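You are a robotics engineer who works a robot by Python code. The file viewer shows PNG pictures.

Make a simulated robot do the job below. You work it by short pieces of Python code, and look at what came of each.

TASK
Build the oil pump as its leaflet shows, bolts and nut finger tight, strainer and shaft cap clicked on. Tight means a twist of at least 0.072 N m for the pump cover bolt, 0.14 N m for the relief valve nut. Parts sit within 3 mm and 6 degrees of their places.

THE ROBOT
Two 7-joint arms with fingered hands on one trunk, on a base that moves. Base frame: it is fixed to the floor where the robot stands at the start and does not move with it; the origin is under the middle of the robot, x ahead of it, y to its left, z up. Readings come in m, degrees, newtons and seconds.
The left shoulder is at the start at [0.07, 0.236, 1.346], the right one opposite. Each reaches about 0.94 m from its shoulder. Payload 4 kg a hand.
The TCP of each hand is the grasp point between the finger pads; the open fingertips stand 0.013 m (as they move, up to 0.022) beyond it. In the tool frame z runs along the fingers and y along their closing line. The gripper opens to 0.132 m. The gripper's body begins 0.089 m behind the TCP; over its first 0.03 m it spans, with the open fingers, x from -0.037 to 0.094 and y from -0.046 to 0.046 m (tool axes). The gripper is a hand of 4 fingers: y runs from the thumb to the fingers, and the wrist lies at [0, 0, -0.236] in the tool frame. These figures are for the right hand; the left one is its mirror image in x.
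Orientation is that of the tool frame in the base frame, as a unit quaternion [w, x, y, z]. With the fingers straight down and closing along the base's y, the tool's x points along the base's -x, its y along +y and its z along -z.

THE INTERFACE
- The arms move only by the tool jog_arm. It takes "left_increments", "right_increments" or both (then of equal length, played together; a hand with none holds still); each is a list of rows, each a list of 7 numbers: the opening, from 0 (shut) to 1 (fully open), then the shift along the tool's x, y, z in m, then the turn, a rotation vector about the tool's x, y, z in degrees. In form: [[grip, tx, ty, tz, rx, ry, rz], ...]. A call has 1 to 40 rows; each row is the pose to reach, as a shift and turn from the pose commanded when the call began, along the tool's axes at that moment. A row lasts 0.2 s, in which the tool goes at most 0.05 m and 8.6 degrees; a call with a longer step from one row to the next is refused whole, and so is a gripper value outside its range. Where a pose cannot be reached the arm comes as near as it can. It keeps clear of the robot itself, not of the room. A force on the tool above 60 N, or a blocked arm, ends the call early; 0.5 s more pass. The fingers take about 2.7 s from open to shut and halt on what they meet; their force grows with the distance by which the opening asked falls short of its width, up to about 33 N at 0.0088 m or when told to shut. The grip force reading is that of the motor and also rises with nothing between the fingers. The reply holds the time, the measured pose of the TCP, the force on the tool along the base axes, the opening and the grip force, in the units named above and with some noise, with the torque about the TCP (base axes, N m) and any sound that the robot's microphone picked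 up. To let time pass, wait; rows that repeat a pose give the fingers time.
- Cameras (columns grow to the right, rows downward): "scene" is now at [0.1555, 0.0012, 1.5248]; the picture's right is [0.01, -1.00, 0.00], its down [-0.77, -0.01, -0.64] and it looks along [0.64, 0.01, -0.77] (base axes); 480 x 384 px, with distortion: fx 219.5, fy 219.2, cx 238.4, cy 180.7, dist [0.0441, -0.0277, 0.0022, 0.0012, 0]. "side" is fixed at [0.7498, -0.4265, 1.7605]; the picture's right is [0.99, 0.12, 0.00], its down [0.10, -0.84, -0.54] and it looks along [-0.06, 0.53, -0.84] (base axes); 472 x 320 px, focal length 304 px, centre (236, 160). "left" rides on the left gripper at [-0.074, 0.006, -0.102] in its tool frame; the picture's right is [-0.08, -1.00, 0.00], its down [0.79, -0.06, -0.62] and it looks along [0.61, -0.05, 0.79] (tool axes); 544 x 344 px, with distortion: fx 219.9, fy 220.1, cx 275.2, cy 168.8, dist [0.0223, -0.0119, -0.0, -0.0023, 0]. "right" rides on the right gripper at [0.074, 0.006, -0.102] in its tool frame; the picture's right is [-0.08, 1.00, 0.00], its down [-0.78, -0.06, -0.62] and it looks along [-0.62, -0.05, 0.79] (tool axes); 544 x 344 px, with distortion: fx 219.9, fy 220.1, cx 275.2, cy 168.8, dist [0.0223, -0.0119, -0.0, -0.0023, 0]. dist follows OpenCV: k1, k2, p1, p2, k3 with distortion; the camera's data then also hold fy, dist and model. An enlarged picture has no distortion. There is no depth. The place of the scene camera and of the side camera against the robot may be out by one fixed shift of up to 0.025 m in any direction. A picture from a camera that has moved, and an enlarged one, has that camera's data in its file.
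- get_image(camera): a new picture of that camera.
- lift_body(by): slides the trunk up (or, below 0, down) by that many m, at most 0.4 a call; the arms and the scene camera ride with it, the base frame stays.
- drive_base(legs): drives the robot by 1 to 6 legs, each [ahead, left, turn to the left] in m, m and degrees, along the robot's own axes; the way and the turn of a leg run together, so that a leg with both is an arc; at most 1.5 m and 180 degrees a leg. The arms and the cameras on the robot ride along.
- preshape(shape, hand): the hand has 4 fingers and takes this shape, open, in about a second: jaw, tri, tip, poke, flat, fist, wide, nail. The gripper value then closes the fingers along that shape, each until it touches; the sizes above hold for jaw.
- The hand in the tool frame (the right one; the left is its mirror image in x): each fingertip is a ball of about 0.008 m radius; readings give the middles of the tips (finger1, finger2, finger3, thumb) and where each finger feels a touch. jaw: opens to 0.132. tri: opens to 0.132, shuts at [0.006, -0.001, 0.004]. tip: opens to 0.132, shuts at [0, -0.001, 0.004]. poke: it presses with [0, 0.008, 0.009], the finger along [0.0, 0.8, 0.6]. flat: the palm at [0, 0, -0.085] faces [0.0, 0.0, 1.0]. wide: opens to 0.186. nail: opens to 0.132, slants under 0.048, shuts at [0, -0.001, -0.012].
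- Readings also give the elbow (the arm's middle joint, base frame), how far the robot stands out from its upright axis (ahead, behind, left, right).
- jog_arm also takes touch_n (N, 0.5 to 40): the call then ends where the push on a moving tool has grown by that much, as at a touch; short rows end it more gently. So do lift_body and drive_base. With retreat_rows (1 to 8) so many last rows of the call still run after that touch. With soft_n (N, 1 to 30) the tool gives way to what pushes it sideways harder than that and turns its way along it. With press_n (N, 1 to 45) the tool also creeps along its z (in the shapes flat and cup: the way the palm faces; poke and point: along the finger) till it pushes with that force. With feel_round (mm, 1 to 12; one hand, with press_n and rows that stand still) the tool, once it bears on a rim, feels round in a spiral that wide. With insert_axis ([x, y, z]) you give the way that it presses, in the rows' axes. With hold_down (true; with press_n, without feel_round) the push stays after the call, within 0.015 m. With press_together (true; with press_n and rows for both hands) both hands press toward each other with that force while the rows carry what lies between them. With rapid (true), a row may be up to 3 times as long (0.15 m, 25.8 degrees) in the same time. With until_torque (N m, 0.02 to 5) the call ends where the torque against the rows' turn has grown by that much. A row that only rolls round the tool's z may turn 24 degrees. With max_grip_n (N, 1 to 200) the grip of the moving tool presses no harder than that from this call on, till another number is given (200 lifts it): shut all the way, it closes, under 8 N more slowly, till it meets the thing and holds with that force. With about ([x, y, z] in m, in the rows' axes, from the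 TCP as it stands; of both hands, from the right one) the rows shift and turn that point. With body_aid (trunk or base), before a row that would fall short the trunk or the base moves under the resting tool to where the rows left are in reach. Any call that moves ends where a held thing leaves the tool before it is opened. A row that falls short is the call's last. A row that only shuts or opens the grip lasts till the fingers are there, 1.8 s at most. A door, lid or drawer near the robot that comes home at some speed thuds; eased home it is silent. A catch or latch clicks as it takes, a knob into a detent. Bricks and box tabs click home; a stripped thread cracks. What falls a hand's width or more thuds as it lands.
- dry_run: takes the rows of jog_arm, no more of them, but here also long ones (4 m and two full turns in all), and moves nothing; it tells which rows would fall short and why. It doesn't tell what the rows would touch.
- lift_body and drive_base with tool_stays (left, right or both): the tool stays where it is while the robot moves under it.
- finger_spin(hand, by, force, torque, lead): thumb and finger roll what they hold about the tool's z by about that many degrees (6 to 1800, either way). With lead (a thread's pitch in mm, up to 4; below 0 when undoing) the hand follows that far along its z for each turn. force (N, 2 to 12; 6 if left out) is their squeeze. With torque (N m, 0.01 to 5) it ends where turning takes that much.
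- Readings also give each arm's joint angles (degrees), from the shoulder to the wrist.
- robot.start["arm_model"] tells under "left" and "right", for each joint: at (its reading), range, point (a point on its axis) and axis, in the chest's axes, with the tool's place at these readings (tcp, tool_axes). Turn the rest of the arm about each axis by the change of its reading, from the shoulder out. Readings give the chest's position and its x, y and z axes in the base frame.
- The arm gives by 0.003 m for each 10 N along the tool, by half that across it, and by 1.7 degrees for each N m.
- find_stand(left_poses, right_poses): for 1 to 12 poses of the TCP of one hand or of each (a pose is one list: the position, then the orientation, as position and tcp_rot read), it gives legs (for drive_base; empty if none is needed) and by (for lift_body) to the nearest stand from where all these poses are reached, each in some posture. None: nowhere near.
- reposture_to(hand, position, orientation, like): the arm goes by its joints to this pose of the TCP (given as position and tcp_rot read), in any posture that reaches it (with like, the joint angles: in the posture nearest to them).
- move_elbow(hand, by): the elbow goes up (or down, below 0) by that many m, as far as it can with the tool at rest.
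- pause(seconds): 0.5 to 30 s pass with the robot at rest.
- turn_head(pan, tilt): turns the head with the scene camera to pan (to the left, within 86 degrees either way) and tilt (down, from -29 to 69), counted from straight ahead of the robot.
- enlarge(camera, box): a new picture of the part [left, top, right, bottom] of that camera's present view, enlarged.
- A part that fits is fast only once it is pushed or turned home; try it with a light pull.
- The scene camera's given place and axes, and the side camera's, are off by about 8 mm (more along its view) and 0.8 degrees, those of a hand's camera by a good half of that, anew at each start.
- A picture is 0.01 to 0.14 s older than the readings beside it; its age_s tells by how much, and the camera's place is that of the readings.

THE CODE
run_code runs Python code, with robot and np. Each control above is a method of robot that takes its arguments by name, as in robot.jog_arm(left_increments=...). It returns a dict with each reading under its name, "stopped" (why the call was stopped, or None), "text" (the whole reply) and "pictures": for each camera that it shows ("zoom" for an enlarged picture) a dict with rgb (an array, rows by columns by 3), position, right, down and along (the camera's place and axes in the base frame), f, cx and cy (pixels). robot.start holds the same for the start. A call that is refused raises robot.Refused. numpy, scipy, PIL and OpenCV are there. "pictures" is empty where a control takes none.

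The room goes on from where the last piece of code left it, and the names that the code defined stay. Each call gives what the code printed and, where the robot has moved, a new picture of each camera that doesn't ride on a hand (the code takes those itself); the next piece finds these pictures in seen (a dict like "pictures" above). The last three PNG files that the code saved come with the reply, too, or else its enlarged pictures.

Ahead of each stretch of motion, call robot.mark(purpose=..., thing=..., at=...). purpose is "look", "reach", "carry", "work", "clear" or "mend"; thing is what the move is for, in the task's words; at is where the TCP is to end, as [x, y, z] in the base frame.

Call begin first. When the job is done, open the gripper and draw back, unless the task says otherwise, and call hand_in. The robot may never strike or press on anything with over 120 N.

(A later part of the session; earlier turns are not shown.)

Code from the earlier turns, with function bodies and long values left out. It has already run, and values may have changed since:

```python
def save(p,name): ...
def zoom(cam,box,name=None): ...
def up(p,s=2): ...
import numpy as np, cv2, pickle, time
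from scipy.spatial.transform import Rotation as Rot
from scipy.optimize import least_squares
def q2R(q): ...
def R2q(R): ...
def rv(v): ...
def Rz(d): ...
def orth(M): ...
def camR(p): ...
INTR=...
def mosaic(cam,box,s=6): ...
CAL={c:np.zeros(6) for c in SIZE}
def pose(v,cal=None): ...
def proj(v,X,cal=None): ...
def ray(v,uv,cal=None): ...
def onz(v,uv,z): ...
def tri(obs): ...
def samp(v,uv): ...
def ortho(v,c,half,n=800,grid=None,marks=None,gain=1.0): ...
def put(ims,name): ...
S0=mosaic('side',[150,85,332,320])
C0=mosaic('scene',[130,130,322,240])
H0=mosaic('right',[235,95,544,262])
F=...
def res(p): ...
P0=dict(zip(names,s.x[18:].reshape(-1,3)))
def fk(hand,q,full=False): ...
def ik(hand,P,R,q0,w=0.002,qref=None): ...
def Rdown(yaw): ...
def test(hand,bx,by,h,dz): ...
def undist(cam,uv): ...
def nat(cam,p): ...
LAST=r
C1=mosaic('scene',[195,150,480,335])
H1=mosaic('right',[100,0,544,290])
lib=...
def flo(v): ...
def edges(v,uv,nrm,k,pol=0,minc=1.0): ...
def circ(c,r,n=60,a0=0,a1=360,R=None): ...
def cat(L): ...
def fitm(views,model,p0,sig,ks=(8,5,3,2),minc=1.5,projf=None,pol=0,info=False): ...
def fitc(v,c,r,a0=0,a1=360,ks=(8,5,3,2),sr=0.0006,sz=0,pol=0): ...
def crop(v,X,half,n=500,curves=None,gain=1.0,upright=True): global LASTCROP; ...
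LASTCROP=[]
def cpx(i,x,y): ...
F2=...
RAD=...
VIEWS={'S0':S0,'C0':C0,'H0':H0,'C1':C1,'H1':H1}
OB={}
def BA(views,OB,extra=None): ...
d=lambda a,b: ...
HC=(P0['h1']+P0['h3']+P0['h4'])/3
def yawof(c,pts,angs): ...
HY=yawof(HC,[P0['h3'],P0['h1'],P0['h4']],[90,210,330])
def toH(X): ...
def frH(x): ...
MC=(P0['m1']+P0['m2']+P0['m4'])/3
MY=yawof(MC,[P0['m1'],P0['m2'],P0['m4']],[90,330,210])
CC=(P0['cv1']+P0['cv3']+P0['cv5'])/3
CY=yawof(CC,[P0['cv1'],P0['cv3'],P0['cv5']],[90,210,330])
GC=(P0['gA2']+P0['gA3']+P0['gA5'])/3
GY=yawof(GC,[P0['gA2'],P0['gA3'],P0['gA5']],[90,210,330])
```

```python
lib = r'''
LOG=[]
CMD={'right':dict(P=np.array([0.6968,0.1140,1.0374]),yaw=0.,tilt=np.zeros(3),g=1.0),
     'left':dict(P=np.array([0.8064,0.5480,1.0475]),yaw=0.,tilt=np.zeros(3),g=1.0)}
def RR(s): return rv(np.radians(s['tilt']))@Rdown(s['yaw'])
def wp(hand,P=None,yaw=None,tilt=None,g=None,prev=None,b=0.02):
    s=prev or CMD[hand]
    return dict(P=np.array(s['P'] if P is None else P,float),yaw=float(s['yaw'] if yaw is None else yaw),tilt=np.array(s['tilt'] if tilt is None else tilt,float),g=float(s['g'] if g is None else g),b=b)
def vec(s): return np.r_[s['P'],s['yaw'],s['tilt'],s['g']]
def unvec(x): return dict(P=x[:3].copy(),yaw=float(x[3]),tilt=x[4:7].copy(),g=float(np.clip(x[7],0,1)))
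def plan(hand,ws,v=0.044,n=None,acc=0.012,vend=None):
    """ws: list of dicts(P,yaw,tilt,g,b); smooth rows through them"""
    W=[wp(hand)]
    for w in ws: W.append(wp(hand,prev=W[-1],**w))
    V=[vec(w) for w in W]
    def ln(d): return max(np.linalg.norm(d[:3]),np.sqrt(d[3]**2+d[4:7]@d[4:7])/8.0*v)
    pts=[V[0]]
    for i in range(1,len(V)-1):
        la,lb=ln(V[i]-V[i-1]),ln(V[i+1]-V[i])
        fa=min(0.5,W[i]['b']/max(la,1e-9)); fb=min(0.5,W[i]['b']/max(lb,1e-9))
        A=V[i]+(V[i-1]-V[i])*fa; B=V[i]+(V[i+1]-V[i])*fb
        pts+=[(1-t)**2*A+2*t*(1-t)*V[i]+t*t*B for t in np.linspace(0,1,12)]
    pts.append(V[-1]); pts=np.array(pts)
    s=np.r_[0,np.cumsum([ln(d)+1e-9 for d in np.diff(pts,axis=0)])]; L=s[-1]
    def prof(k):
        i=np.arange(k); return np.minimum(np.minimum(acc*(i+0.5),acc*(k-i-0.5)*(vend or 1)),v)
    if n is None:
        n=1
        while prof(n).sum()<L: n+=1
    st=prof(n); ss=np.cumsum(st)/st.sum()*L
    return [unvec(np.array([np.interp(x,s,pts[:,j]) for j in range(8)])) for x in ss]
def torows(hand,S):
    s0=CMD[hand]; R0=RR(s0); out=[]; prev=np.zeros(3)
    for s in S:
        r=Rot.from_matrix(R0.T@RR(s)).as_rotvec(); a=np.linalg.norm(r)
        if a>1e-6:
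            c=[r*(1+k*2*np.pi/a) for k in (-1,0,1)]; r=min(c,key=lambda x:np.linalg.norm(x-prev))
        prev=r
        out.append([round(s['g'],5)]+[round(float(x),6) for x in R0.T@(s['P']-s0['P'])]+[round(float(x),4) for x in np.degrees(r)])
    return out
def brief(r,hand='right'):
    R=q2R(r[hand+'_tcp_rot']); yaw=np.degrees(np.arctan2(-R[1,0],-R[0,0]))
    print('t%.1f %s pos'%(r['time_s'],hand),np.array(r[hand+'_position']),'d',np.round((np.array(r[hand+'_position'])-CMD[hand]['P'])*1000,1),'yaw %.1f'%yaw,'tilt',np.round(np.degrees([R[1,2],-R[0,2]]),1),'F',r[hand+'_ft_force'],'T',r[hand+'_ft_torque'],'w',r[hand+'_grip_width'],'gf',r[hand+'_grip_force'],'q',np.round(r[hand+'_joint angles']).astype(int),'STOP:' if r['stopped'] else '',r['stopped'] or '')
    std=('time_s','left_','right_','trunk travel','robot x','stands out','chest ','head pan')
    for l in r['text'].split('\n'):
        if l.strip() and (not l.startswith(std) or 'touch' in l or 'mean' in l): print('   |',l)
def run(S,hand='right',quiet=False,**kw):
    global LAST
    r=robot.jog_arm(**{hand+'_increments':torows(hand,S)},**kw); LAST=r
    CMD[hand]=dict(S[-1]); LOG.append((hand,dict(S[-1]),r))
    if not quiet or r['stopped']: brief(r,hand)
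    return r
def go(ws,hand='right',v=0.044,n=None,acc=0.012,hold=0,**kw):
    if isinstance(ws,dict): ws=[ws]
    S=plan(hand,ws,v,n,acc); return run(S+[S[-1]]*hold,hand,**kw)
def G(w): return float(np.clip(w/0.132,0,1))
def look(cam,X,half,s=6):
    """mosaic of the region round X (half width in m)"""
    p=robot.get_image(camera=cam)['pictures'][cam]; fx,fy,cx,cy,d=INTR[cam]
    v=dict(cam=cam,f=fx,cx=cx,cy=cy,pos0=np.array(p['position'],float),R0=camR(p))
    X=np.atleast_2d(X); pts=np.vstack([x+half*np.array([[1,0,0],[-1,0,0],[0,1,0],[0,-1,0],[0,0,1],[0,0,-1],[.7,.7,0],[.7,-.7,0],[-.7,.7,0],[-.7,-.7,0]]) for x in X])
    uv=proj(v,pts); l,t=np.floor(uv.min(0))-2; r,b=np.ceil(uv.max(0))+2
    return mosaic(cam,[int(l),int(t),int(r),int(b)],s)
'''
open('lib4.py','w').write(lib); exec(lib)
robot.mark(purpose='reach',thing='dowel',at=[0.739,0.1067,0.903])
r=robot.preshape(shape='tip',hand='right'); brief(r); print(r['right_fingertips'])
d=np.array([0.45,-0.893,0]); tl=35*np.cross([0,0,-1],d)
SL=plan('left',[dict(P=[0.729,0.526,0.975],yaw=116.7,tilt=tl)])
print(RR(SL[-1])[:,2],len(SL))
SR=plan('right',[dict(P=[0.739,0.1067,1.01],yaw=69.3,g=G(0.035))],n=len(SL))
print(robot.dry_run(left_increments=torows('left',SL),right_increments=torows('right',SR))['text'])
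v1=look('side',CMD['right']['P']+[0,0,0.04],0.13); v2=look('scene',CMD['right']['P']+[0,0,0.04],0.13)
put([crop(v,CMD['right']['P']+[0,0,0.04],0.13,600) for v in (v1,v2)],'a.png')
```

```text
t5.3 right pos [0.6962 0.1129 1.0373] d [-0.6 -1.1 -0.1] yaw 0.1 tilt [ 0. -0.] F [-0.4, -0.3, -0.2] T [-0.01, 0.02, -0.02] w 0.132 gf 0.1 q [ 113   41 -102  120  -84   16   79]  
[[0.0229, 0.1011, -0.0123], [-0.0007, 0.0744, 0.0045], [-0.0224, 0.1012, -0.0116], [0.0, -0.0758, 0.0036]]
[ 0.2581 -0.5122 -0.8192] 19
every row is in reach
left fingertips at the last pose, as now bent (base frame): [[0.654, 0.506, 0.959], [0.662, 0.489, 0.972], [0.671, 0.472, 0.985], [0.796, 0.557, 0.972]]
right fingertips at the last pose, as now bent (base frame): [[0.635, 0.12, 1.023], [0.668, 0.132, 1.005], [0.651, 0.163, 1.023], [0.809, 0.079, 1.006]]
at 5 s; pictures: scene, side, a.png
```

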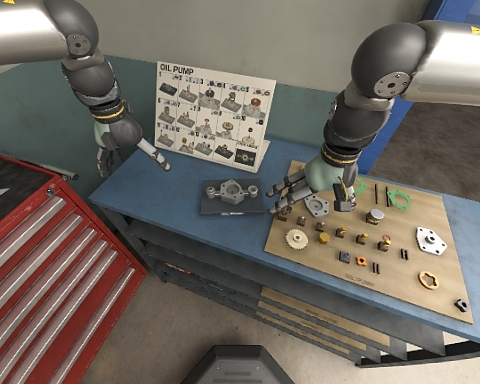

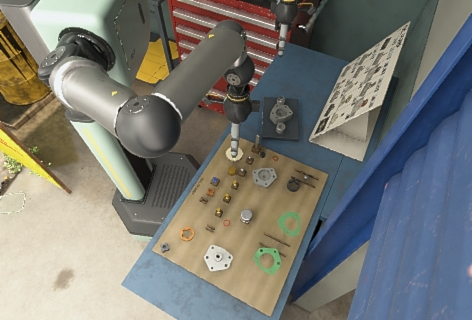

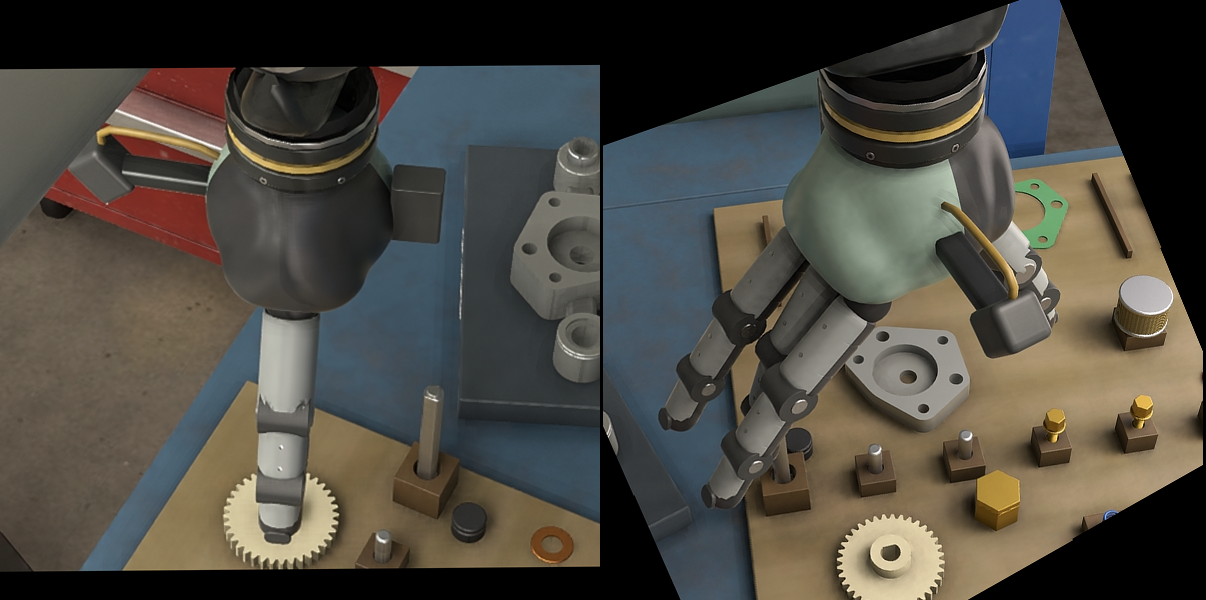

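```python
SL=plan('left',[dict(P=[0.729,0.526,0.975],yaw=116.7,tilt=tl)])
SR=plan('right',[dict(P=[0.739,0.1067,1.0],yaw=69.3,g=G(0.05),b=0.015),dict(P=[0.739,0.1067,0.930],g=G(0.026))],n=len(SL))
r=robot.jog_arm(left_increments=torows('left',SL),right_increments=torows('right',SR))
CMD['left']=dict(SL[-1]); CMD['right']=dict(SR[-1]); brief(r); brief(r,'left'); print(r['right_fingertips'],r['chest position'],r['left_elbow'])
Xd=P0['d1']
H2=look('right',Xd+[0,0,0.01],0.06); put(cv2.resize(H2['rgb'],None,fx=0.7,fy=0.7,interpolation=cv2.INTER_AREA),'a.png')
L2=look('left',[HC,Xd],0.09); put(L2['rgb'],'b.png')
v1=look('side',Xd+[0,0,0.02],0.05); v2=look('scene',Xd+[0,0,0.02],0.05)
put([crop(v,Xd+[0,0,0.02],0.05,450) for v in (v1,v2,L2)],'c.png')
```

```text
t10.3 right pos [0.7374 0.1065 0.9303] d [-1.6 -0.2  0.3] yaw 69.2 tilt [-0.1  0.2] F [0.3, 0.3, 0.2] T [0.02, -0.03, -0.02] w 0.0254 gf 0.1 q [ 114   33 -127  111  -61   11    5]  
   | left joints allow a turn about the tool's z of: [150.0, -180.0]
   | right joints allow a turn about the tool's z of: [170.0, -180.0]
t10.3 left pos [0.7267 0.5268 0.9752] d [-2.3  0.8  0.2] yaw 116.8 tilt [-29.4 -14.6] F [0.7, 0.3, -0.6] T [-0.02, 0.0, 0.01] w 0.1317 gf 0.0 q [ 103   77 -111  124  -48    8  -16]  
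   | left joints allow a turn about the tool's z of: [150.0, -180.0]
   | right joints allow a turn about the tool's z of: [170.0, -180.0]
[[0.0232, 0.1013, -0.0125], [0.0, 0.0207, 0.0053], [-0.0229, 0.1022, -0.0125], [-0.0001, -0.0229, 0.004]] [0.2488, 0.29, 1.2653] [0.419, 0.8597, 1.276]
at 10 s; pictures: scene, side, a.png, b.png, c.png
```

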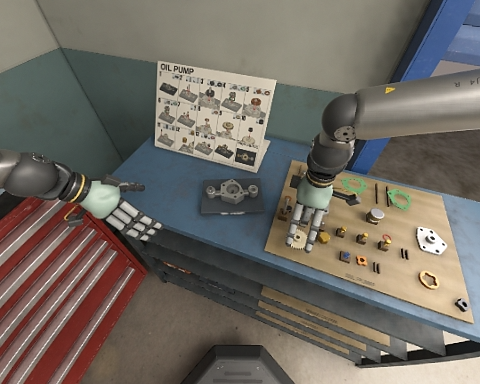

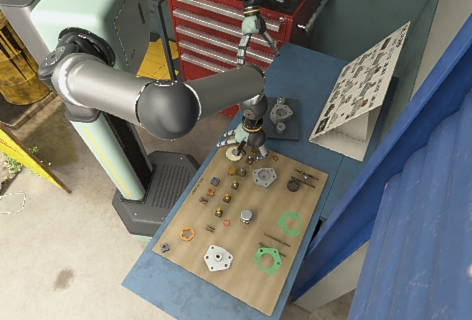

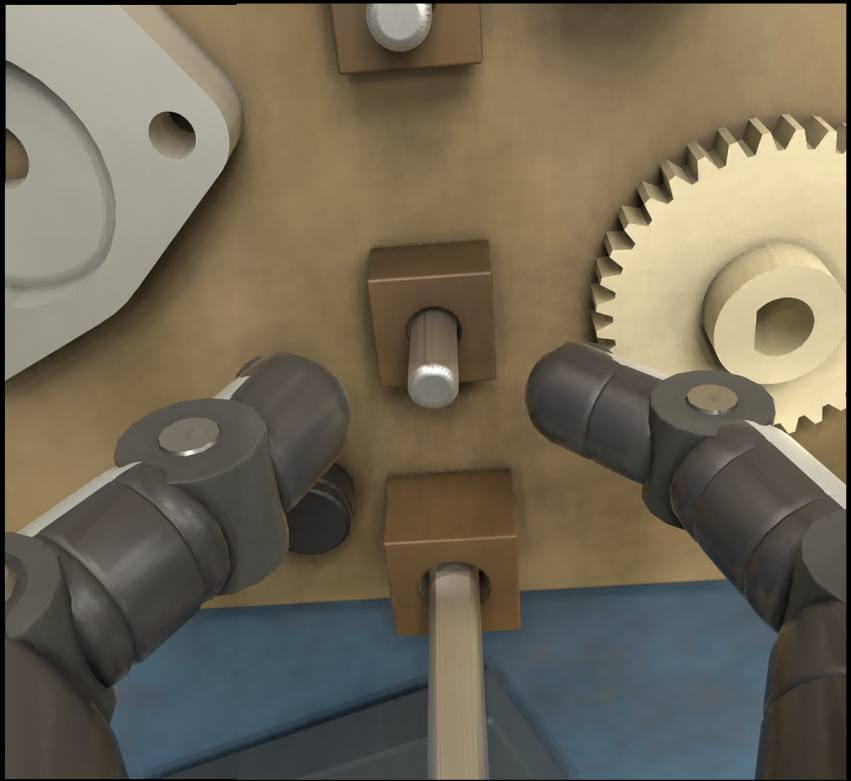

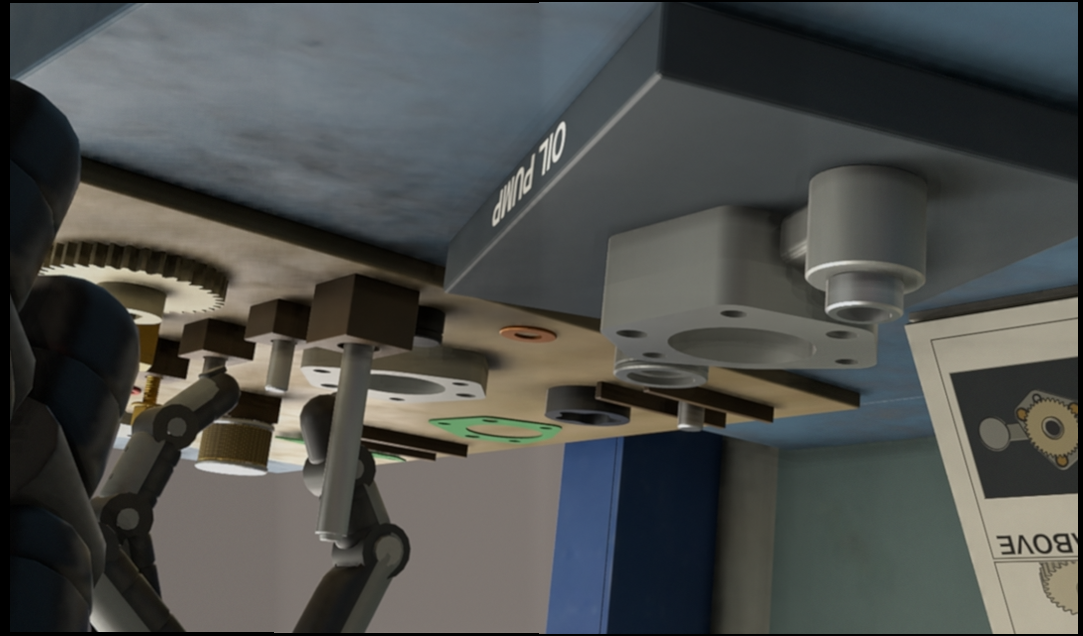

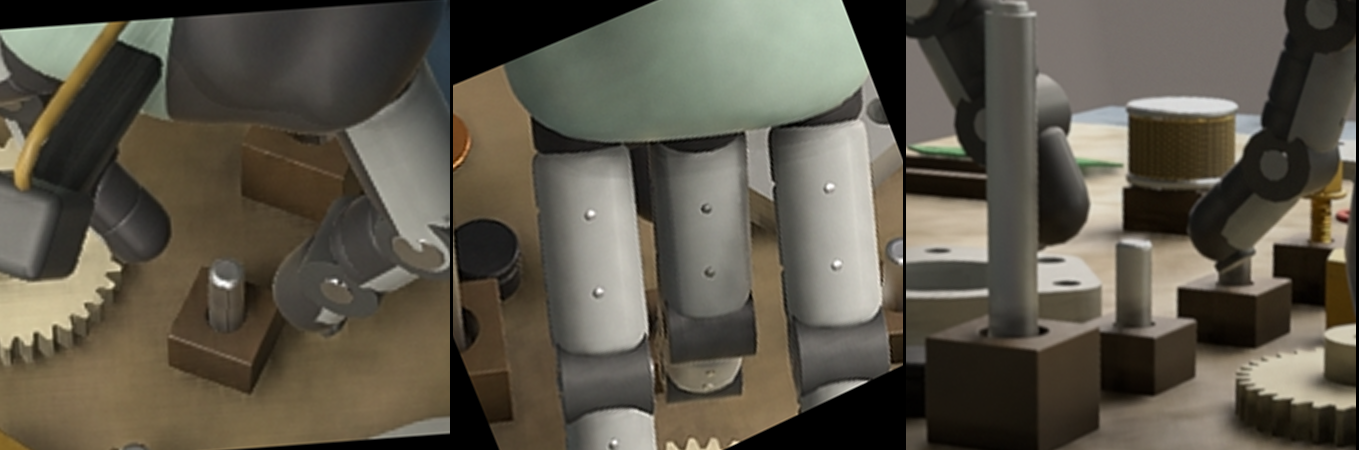

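```python
lib = r'''
BY=-20.35
def seg(a,b,n=12,m=0.12):
    a=np.asarray(a,float); b=np.asarray(b,float); t=np.linspace(m,1-m,n)[:,None]; d=(b-a)/np.linalg.norm(b-a)
    return a+(b-a)*t,np.tile(d,(n,1))
def rect(c,hx,hy,yaw,n=12):
    K=[np.asarray(c)+Rz(yaw)@[sx*hx,sy*hy,0] for sx,sy in((1,1),(-1,1),(-1,-1),(1,-1))]
    return cat([seg(K[i],K[(i+1)%4],n) for i in range(4)])
def sph(v,c,r,n=60):
    P,_=pose(v); d=np.asarray(c)-P; D=np.linalg.norm(d); d/=D
    a=np.cross(d,[0.3,0.2,1.]); a/=np.linalg.norm(a); R=np.array([a,np.cross(d,a),d]).T
    return circ(np.asarray(c)-d*r*r/D,r*np.sqrt(1-(r/D)**2),n,R=R)
def cyl(v,a,b,r,n=14,m=0.0):
    P,_=pose(v); a=np.asarray(a,float); b=np.asarray(b,float); ax=(b-a)/np.linalg.norm(b-a)
    w=P-a; w-=ax*(w@ax); D=np.linalg.norm(w); w/=D; s=np.cross(ax,w); k=r/D
    return cat([seg(a+r*(k*w+sg*np.sqrt(1-k*k)*s),b+r*(k*w+sg*np.sqrt(1-k*k)*s),n,m) for sg in (1,-1)])
def reg(v,curves,sp=0.002,sr=0.3,ks=(14,9,5,3,2),verbose=True):
    C=cat(curves); v.setdefault('adj',np.zeros(6)); a0=v['adj'].copy()
    uv=proj(v,C[0]); h,w=v['rgb'].shape[:2]; P,R=pose(v)
    m=(uv[:,0]>0)&(uv[:,0]<w)&(uv[:,1]>0)&(uv[:,1]<h)&((C[0]-P)@R[:,2]>0); C=(C[0][m],C[1][m])
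    def pf(v,X,p): v['adj']=p; return proj(v,X)
    p,q,sd=fitm([v],lambda p,v:C,a0,[sp]*3+[np.radians(sr)]*3,ks,projf=pf,info=True); v['adj']=p
    if verbose: print('reg',v['cam'],np.round(p[:3]*1000,2),np.round(np.degrees(p[3:]),2),q,m.sum(),'sd',np.round(sd[:3]*1000,2),np.round(np.degrees(sd[3:]),2))
    return q
def over(v,curves,sc=1.0):
    im=v['rgb'].copy()
    for ci,C in enumerate(curves):
        C=np.atleast_2d(C[0] if isinstance(C,tuple) else C)
        for u in proj(v,C):
            if abs(u).max()<1e4: cv2.circle(im,(int((u[0]-0.5)*16),int((u[1]-0.5)*16)),int(14/sc),(255,0,255),-1,cv2.LINE_AA,4)
    return cv2.resize(im,None,fx=sc,fy=sc,interpolation=cv2.INTER_AREA) if sc!=1 else im
'''
open('lib5.py','w').write(lib); exec(lib)
BL={}
for n,pts in dict(d1=[(S0,(600,479)),(C1,(652,459))],).items(): pass
# corners of block tops clicked in S0 and C0/C1
init={'d1':(P0['d1'],0.0095,0.8895),'d2':(P0['d2'],0.0095,0.8895),'b1':(P0['b1'],0.0088,0.8925),'b2':(P0['b2'],0.0088,0.8925),'b3':(P0['b3'],0.0088,0.8925),'spring':(P0['spring'],0.011,0.8865),'shaft':(P0['shaft'],0.0118,0.8965)}
ims=[]
for n,(c,h,z) in init.items():
    vs=[S0,C0,C1,H1] if n not in('b3',) else [S0,C0,C1,H0]
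    best=None
    for dz in (-0.002,0,0.002):
        p,q=fitm(vs,lambda p,v:rect(p[:3],p[3],p[3],BY),[c[0],c[1],z+dz,h],[.001,.001,.002,.001],ks=(6,4,3,2))
        sc=sum(a for a,b in q)
        if best is None or sc>best[0]: best=(sc,p,q)
    _,p,q=best; BL[n]=p; print(n,p,q)
    ims.append(crop(H1 if n!='b3' else H0,p[:3],0.02,220,[rect(p[:3],p[3],p[3],BY)],1.4))
put(ims,'a.png')
```

```text
d1 [0.7394 0.1074 0.89   0.0103] [(0.67, 0.37), (0.6, 0.43), (0.77, 0.36), (0.58, 0.28)]
d2 [0.7211 0.0579 0.8903 0.0104] [(0.69, 0.4), (0.67, 0.26), (0.69, 0.23), (0.65, 0.12)]
b1 [0.7025 0.0078 0.8924 0.0094] [(0.77, 0.22), (0.62, 0.38), (0.58, 0.3), (0.54, 0.11)]
b2 [ 0.6841 -0.0416  0.8926  0.0094] [(0.79, 0.1), (0.69, 0.46), (0.54, 0.18), (0.44, 0.11)]
b3 [ 0.6658 -0.0911  0.8927  0.0094] [(0.73, 0.17), (0.5, 0.5), (0.67, 0.21), (0.77, 0.19)]
spring [0.6375 0.0152 0.887  0.0117] [(0.85, 0.27), (0.79, 0.45), (0.65, 0.34), (0.83, 0.29)]
shaft [0.7578 0.157  0.8985 0.0127] [(0.62, 0.29), (0.67, 0.31), (0.5, 0.39), (0.62, 0.27)]
at 10 s; pictures: a.png
```

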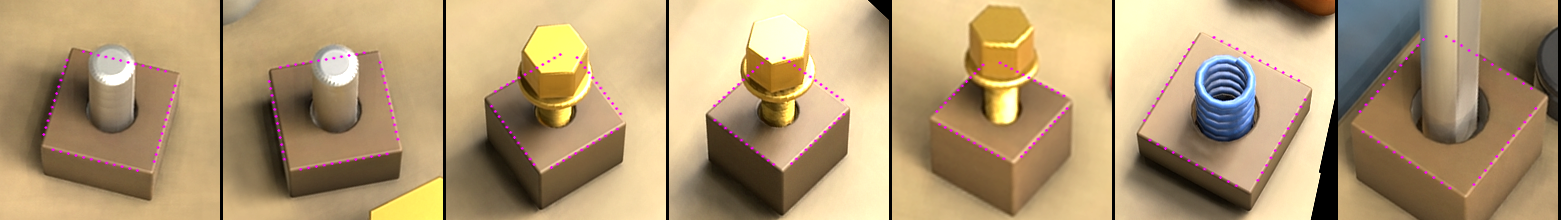

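```python
lib = r'''
BOLT=[(0,.032),(-.027713,-.016),(.027713,-.016)]; DOW=[(-.026,.016),(.008,-.030)]
def plate_curves(c,yaw,rb=.00347,rd=.00435,rp=.0207,R=None,n=36):
    M=Rz(yaw) if R is None else R@Rz(yaw); f=lambda x,y:np.asarray(c)+M@[x,y,0]
    L=[circ(f(*b),rb,n,R=M) for b in BOLT]+[circ(f(*d),rd,n,R=M) for d in DOW]
    if rp: L.append(circ(f(.0022,0),rp,2*n,R=M))
    return L
'''
open('lib6.py','w').write(lib); exec(lib)
LM={'mid':plate_curves(MC,MY),'cover':plate_curves(CC,CY,rp=None)+[circ(P0['cvb'],.0055)],'gA':plate_curves(GC,GY,.0035,.0044,.02125),'house':plate_curves(HC,HY),
    'gear':[circ(P0['gear'],.011,80)],'oout':[circ(P0['oout'],.0202,80)],'bout':[circ(P0['bout'],.0202,80)],
    'blocks':[rect(p[:3],p[3],p[3],BY,8) for p in BL.values()]}
def allLM(): return sum(LM.values(),[])
H2=look('right',Xd+[0,0,0.0],0.09)
reg(H2,allLM()); put(over(H2,allLM(),0.6),'a.png')
reg(L2,LM['house']+LM['mid']+LM['gA'],sp=0.005,sr=0.6,ks=(20,14,9,5,3,2)); put(over(L2,LM['house']+LM['mid']+LM['gA']+LM['blocks']),'b.png')
def toolpose(v,hand='right'):
    P,R=pose(v); sx=1 if hand=='right' else -1
    Rm=MR[hand]@rv(CAL[hand][3:]); Pm=MP[hand]+MR[hand]@CAL[hand][:3]
    Rt=R@Rm.T; return P-Rt@Pm,Rt
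MR={};MP={}
for hand,v in (('right',H2),('left',L2)):
    Rt=q2R(LAST[hand+'_tcp_rot']); MR[hand]=Rt.T@v['R0']; MP[hand]=Rt.T@(v['pos0']-LAST[hand+'_position']); print(hand,MP[hand],MR[hand].T)
```

```text
reg right [1.18 0.75 0.3 ] [-0.12  0.   -0.06] [(0.47, 0.22)] 420 sd [0.1  0.16 0.08] [0.06 0.04 0.02]
reg left [ 4.85 -4.45  6.95] [ 1.03 -0.34 -0.49] [(0.16, 0.65)] 756 sd [1.35 1.38 0.76] [0.04 0.09 0.08]
right [-0.0106 -0.0754  0.0064] [[ 0.9047  0.4261 -0.0017]
 [-0.3371  0.7133 -0.6145]
 [-0.2606  0.5565  0.7889]]
left [0.1362 0.083  0.033 ] [[-0.8628  0.5036  0.0444]
 [-0.1837 -0.2306 -0.9556]
 [-0.471  -0.8326  0.2915]]
at 10 s; pictures: a.png, b.png
```

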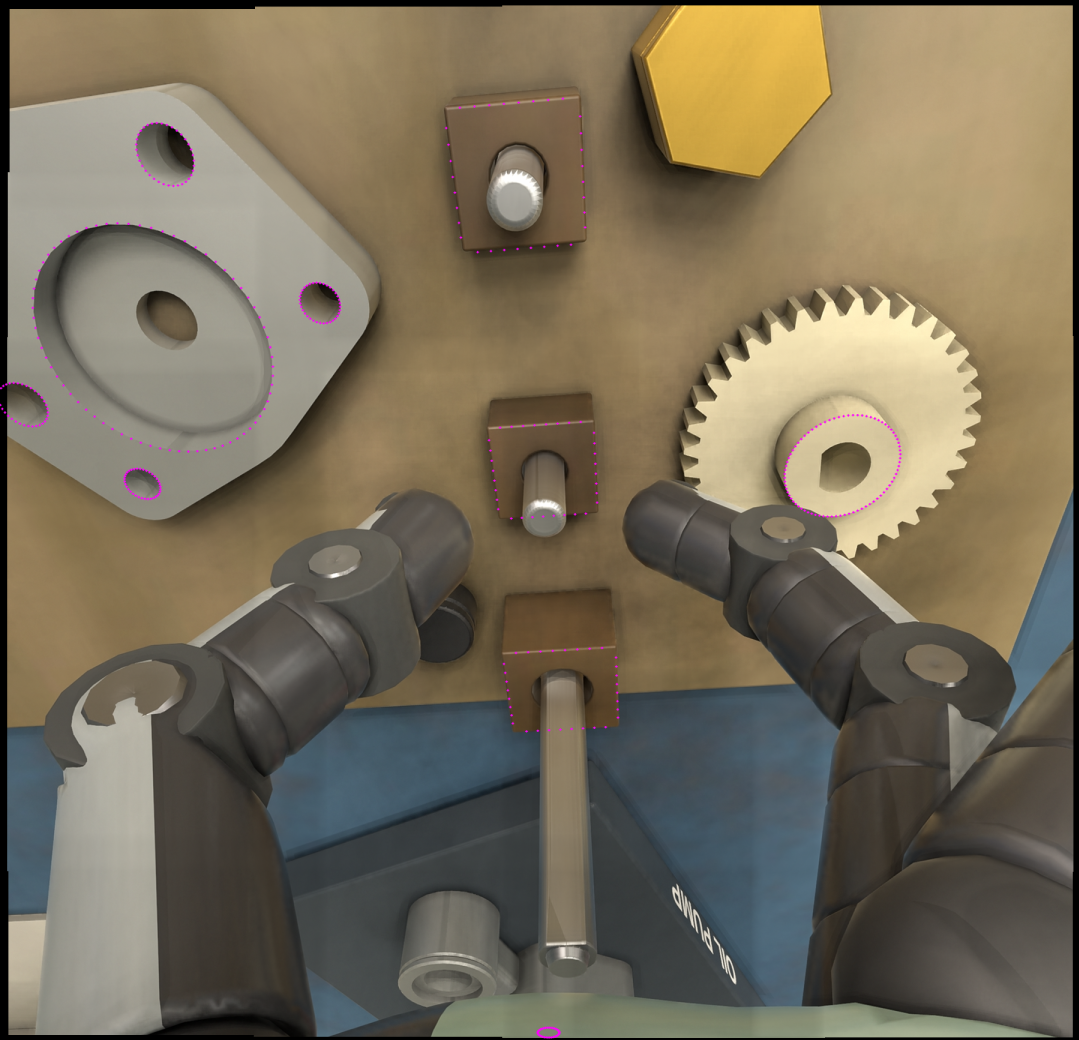

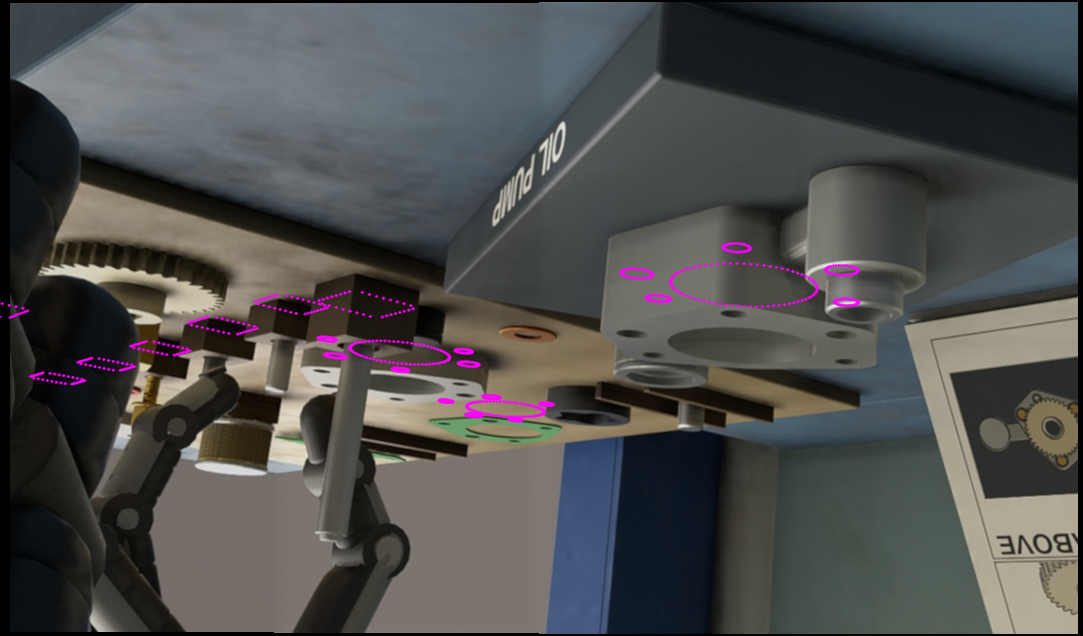

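```python
LAST=r
def regpts(v,ob):
    def f(a):
        v['adj']=a; return np.r_[np.concatenate([proj(v,X)-uv for X,uv in ob]),a[:3]/0.01,a[3:]/0.02]
    s=least_squares(f,np.zeros(6),x_scale=0.001); v['adj']=s.x; print('pts',s.x[:3]*1000,np.degrees(s.x[3:]),np.abs(s.fun[:-6]).mean())
regpts(L2,[(P0[n],uv) for n,uv in dict(h1=(733,313),h5=(631,333),h4=(654,355),h2=(838,334),h3=(846,362),m1=(320,370),m2=(464,384),m3=(467,395),m4=(396,399),k2=(859,404)).items()])
reg(L2,LM['house']+LM['mid']+LM['gA'],ks=(4,3,2,2)); put(over(L2,LM['house']+LM['mid']+LM['gA']+LM['blocks']),'b.png')
MR={'right':orth(np.array([[-0.0781,0.997,0],[-0.7853,-0.0605,-0.6161],[-0.6142,-0.0495,0.7877]]).T)}; MR['left']=orth(np.array([[-0.0781,-0.997,0],[0.7853,-0.0605,-0.6161],[0.6142,-0.0495,0.7877]]).T)
MP={'right':np.array([0.0743,0.0056,-0.1018]),'left':np.array([-0.0743,0.0056,-0.1018])}
for hand,v in (('right',H2),('left',L2)):
    Rt=q2R(LAST[hand+'_tcp_rot']); print(hand,Rt.T@(v['pos0']-LAST[hand+'_position']),(Rt.T@v['R0']).T)
Pt,Rt=toolpose(H2); print('tool',Pt,(Pt-CMD['right']['P'])*1000,np.degrees(Rot.from_matrix(Rt@RR(CMD['right']).T).as_rotvec()))
vS=look('side',Xd+[0,0,0.02],0.05)
tips=np.array(r['right_fingertips'])
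ims=[]
for i,rad in ((1,0.008),(3,0.0095)):
    c=Pt+Rt@tips[i]
    ims+=[crop(v,c,0.02,330,[sph(v,c,rad)],1.8) for v in (H2,L2,vS)]
put([np.vstack([ims[i],ims[i+3]]) for i in range(3)],'a.png')
```

```text
pts [  7.5466  -4.8534 -15.2281] [ 0.1798 -0.1365 -0.6867] 0.9599320733173414
reg left [  6.98  -5.95 -16.37] [ 0.13 -0.31 -0.64] [(0.6, 0.4)] 756 sd [0.45 0.53 0.23] [0.01 0.04 0.03]
right [ 0.0745  0.0046 -0.1006] [[-0.0755  0.9971  0.0003]
 [-0.7846 -0.0592 -0.6172]
 [-0.6154 -0.0468  0.7868]]
left [-0.0731  0.0051 -0.1014] [[-0.0773 -0.997  -0.0017]
 [ 0.7847 -0.0598 -0.6169]
 [ 0.615  -0.0491  0.787 ]]
tool [0.7393 0.1067 0.9294] [ 0.3319 -0.018  -0.6004] [-0.1666  0.1867  0.0171]
at 10 s; pictures: b.png, a.png
```

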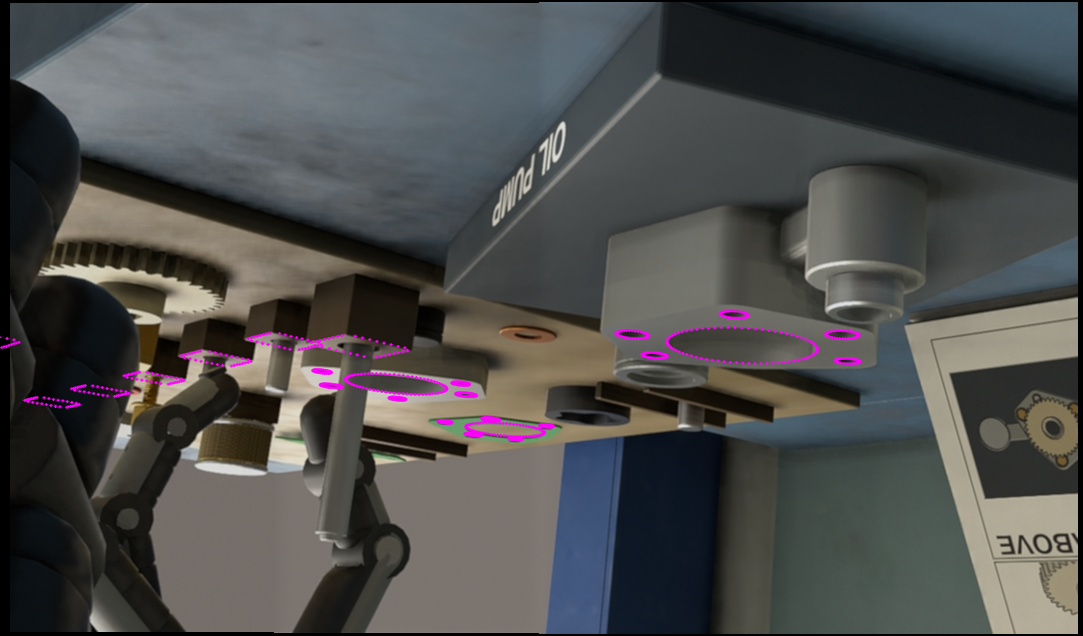

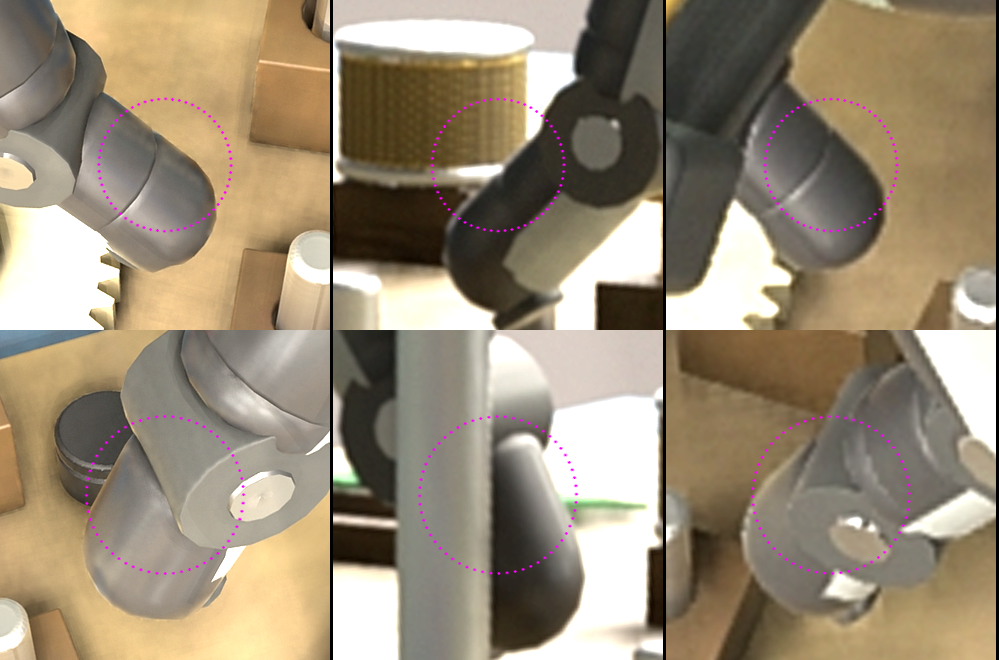

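```python
# LASTCROP order: finger H2,L2,vS ; thumb H2,L2,vS
fin=tri([cpx(-6,152,207),cpx(-5,172,252),cpx(-4,155,205)]); thu=tri([cpx(-3,156,212),cpx(-2,180,250),cpx(-1,152,212)])
print(fin,thu)
def sph_arc(v,c,r,d,wid=85,n=50):
    X,T=sph(v,c,r,int(n*180/wid)); P,_=pose(v); w=(c-P)/np.linalg.norm(c-P); dd=d-w*(d@w); dd/=np.linalg.norm(dd)
    rad=X-X.mean(0); rad/=np.linalg.norm(rad,axis=1,keepdims=True); k=np.argsort(-(rad@dd))[:n]; k=np.sort(k)
    return X[k],T[k]
ims=[];TP=[]
for c0,rad,dr in ((fin[0],0.008,Rt@[0,-0.95,0.3]),(thu[0],0.009,Rt@[0,0.8,0.6])):
    def mk(v):
        X,T=sph_arc(v,c0,rad,dr,70); return (X-c0)/rad,T
    U={id(v):mk(v) for v in (H2,L2,vS)}
    md=lambda p,v:(p[:3]+p[3]*U[id(v)][0],U[id(v)][1])
    p,q=fitm([H2,L2,vS],md,[*c0,rad],[.001,.001,.001,.0005],ks=(8,5,3,2)); print(p,q,(p[:3]-Pt)@Rt); TP.append(p)
    ims+=[crop(v,p[:3],0.02,330,[sph(v,p[:3],p[3])],1.8) for v in (H2,L2,vS)]
put([np.vstack([ims[i],ims[i+3]]) for i in range(3)],'a.png')
```

```text
(array([0.7187, 0.1151, 0.9136]), [0.00026587493512118896, 0.00031354915395216204, 4.83329128035119e-05]) (array([0.7593, 0.0989, 0.9152]), [0.0007472357364242705, 0.0004387833629478843, 0.0004224306876384616])
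[0.7188 0.1145 0.914  0.0078] [(0.6, 0.25), (0.82, 0.15), (0.94, 0.23)] [-0.0001  0.022   0.0155]
[0.7596 0.0988 0.9156 0.0095] [(0.6, 0.37), (0.74, 0.14), (0.74, 0.57)] [ 0.0002 -0.0218  0.0138]
at 10 s; pictures: a.png
```

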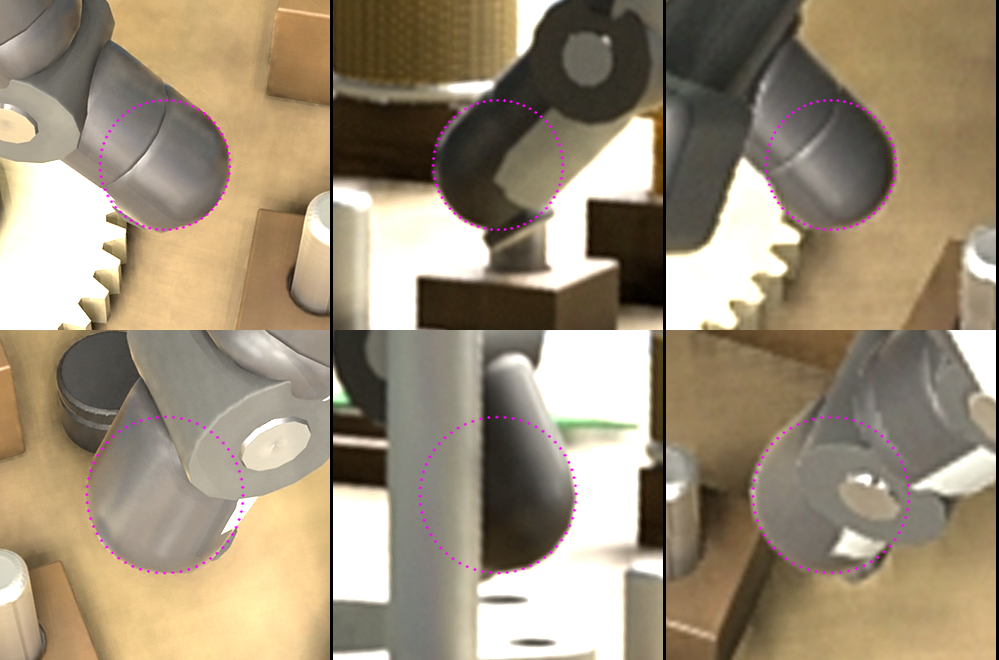

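```python
OFF=np.array([0,0,0.010])
allv=[S0,C0,C1,H0,H1,H2,L2,vS]; old=[pose(v) for v in allv]
CAL={k:v.copy() for k,v in CAL.items()}
CAL['right'][:3]+=MR['right'].T@(-np.array([0.0001,0.0012,0.010]))
CAL['side'][:3]+=S0['R0'].T@OFF; CAL['scene'][:3]+=C1['R0'].T@OFF
def absorb(v,P,R):
    CAL[v['cam']]=np.r_[v['R0'].T@(P-v['pos0']),Rot.from_matrix(v['R0'].T@R).as_rotvec()]
absorb(L2,old[6][0]+OFF,old[6][1])
def setpose(v,P,R):
    v.pop('adj',None); P1,R1=pose(v); v['adj']=np.r_[P-P1,Rot.from_matrix(R@R1.T).as_rotvec()]
for v,(P,R) in zip(allv,old): setpose(v,P+OFF,R); print(v['cam'],v['adj'][:3]*1000)
for n in P0: P0[n]=P0[n]+OFF
for n in BL: BL[n][:3]+=OFF
HC=HC+OFF; MC=MC+OFF; CC=CC+OFF; GC=GC+OFF
LM={k:[(c[0]+OFF,c[1]) for c in L] for k,L in LM.items()}
def tp(v,hand='right'):
    Pt,Rt=toolpose(v,hand); print('tool',Pt,'-cmd mm',np.round((Pt-CMD[hand]['P'])*1000,2),'deg',np.round(np.degrees(Rot.from_matrix(Rt@RR(CMD[hand]).T).as_rotvec()),2)); return Pt,Rt
Pt,Rt=tp(H2)
# dowels as upright cylinders
def dowmodel(p,v): return cat([cyl(v,[p[0],p[1],p[2]-0.016],[p[0],p[1],p[2]-0.003],p[3]),circ(p[:3],p[4],24)])
ims=[]
for n in ('d1','d2'):
    p,q=fitm([H1,H2,S0,C1,L2],dowmodel,[*P0[n],.004,.0027],[.001,.001,.001,.0003,.0003]); print(n,p,q); P0[n]=p[:3]
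    ims+=[crop(v,p[:3]-[0,0,.008],0.016,260,[dowmodel(p,v)],1.3) for v in (H1,H2,L2)]
put(ims,'a.png')
# bosses of the housing
ims=[]
for v in (S0,C1,H0,L2): ims.append(np.vstack([crop(v,frH([-.066,0,-0.004]),0.024,360,gain=1.4),crop(v,frH([.064,0,-0.008]),0.024,360,gain=1.4)]))
put(ims,'b.png')
```

```text
side [0. 0. 0.]
scene [-0.6877  0.0777  0.1465]
scene [ 0.7707 -0.1188 -0.1702]
right [-0.1569  1.6858  0.2554]
right [-0.2085  0.8047 -0.1282]
right [-0.0087  1.0699  0.3032]
left [0. 0. 0.]
side [0. 0. 0.]
tool [0.7381 0.107  0.9294] -cmd mm [-0.86  0.28 -0.6 ] deg [-0.17  0.19  0.02]
d1 [0.7392 0.107  0.918  0.004  0.0032] [(0.65, 0.29), (0.62, 0.14), (0.81, 0.25), (0.73, 0.34), (0.58, 0.22)]
d2 [0.7209 0.0576 0.9193 0.004  0.0025] [(0.73, 0.21), (0.63, 0.1), (0.81, 0.14), (0.83, 0.16), (0.13, 0.36)]
at 10 s; pictures: a.png, b.png
```

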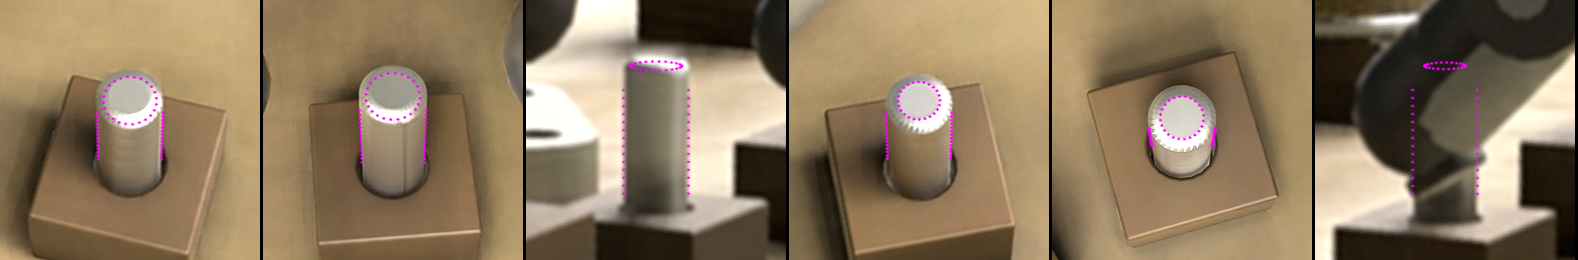

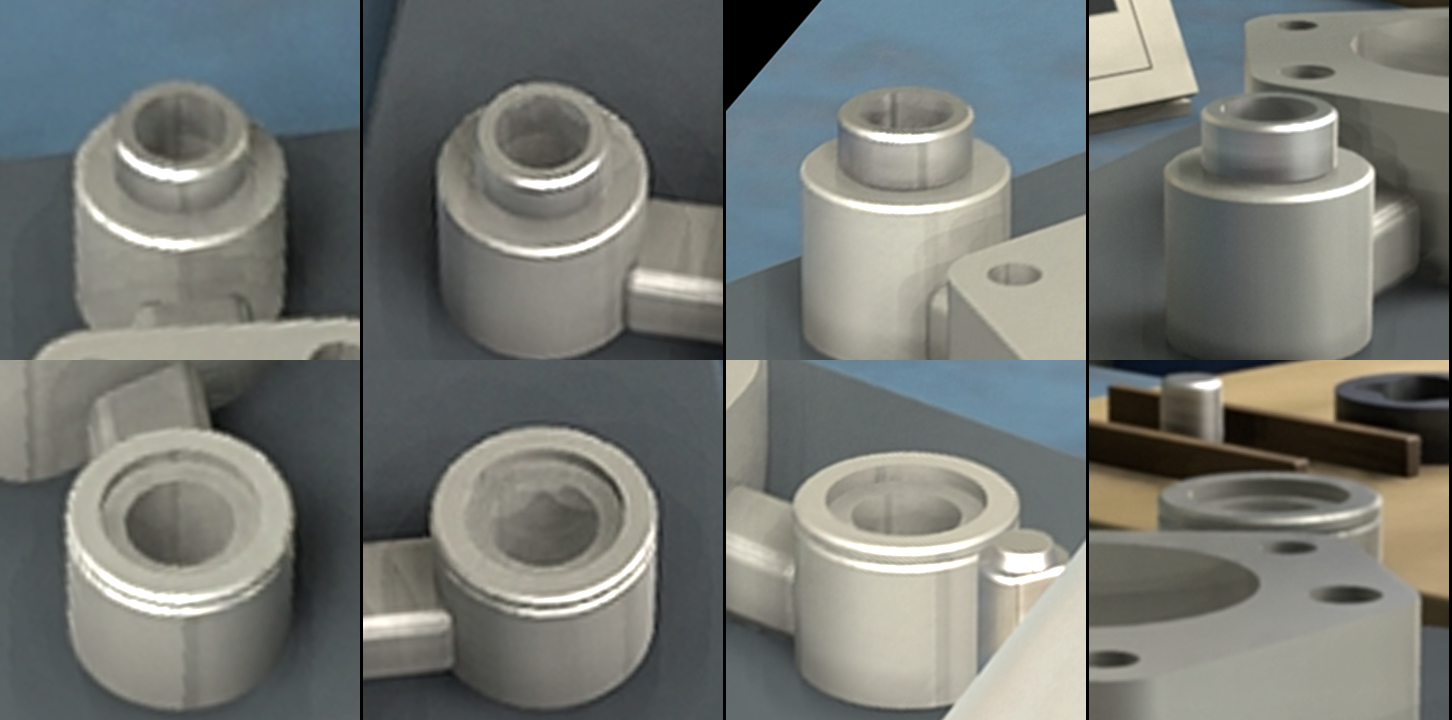

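```python
def bossm(p,v): 
    return cat([circ(frH([p[0],0,p[1]]),p[2],40),cyl(v,frH([p[0],0,-0.024]),frH([p[0],0,-0.008]),p[3],10)])
pr,q=fitm([S0,C1,H0,L2],bossm,[-.066,0.005,.0063,.014],[.001,.001,.0005,.0005],ks=(5,3,2)); print(pr,q)
ps,q=fitm([S0,C1,H0,L2],bossm,[.064,-0.003,.0108,.015],[.001,.001,.0005,.0005],ks=(5,3,2)); print(ps,q)
P0['d1'][2]=0.9193
ERR=Pt-CMD['right']['P']
PIN=np.array([0,-0.00035,0.0045])
def at(X,yaw=None,pin=None):
    "commanded TCP that puts the pinch point at X"
    R=Rdown(CMD['right']['yaw'] if yaw is None else yaw); return np.asarray(X)-R@(PIN if pin is None else pin)-ERR
T=at(P0['d1']-[0,0,0.0065]); print(T)
S=plan('right',[dict(P=T,g=G(0.018))],acc=0.004); S+= [dict(S[-1],g=0.0)]
r=run(S,max_grip_n=10); print(r['right_fingertips'])
v=look('right',P0['d1'],0.03); vl=look('left',P0['d1'],0.03)
put([crop(w,P0['d1']-[0,0,.008],0.03,500,gain=1.3) for w in (v,vl)],'a.png')
```

```text
[-0.0659  0.0054  0.0068  0.014 ] [(0.75, 0.27), (0.43, 0.34), (0.42, 0.33), (0.45, 0.25)]
[ 0.0641 -0.0021  0.0109  0.015 ] [(0.63, 0.17), (0.57, 0.12), (0.22, 0.25), (0.08, 1.93)]
[0.7398 0.1069 0.9179]
t12.9 right pos [0.7378 0.1064 0.9172] d [-2.  -0.5 -0.7] yaw 69.2 tilt [-0.1  0.2] F [0.3, -0.5, -0.6] T [-0.03, 0.0, 0.0] w 0.0044 gf 9.9 q [ 112   32 -128  110  -60    9    5]  
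   | right_touch: [-, [-0.0006, 0.0045, 0.0028], -, [-0.0009, -0.0042, 0.003]]
   | right joints allow a turn about the tool's z of: [170.0, -180.0]
[[0.0227, 0.0924, -0.0033], [-0.0003, 0.0093, 0.0048], [-0.0231, 0.0926, -0.0028], [0.0003, -0.0111, 0.003]]
at 13 s; pictures: scene, side, a.png
```

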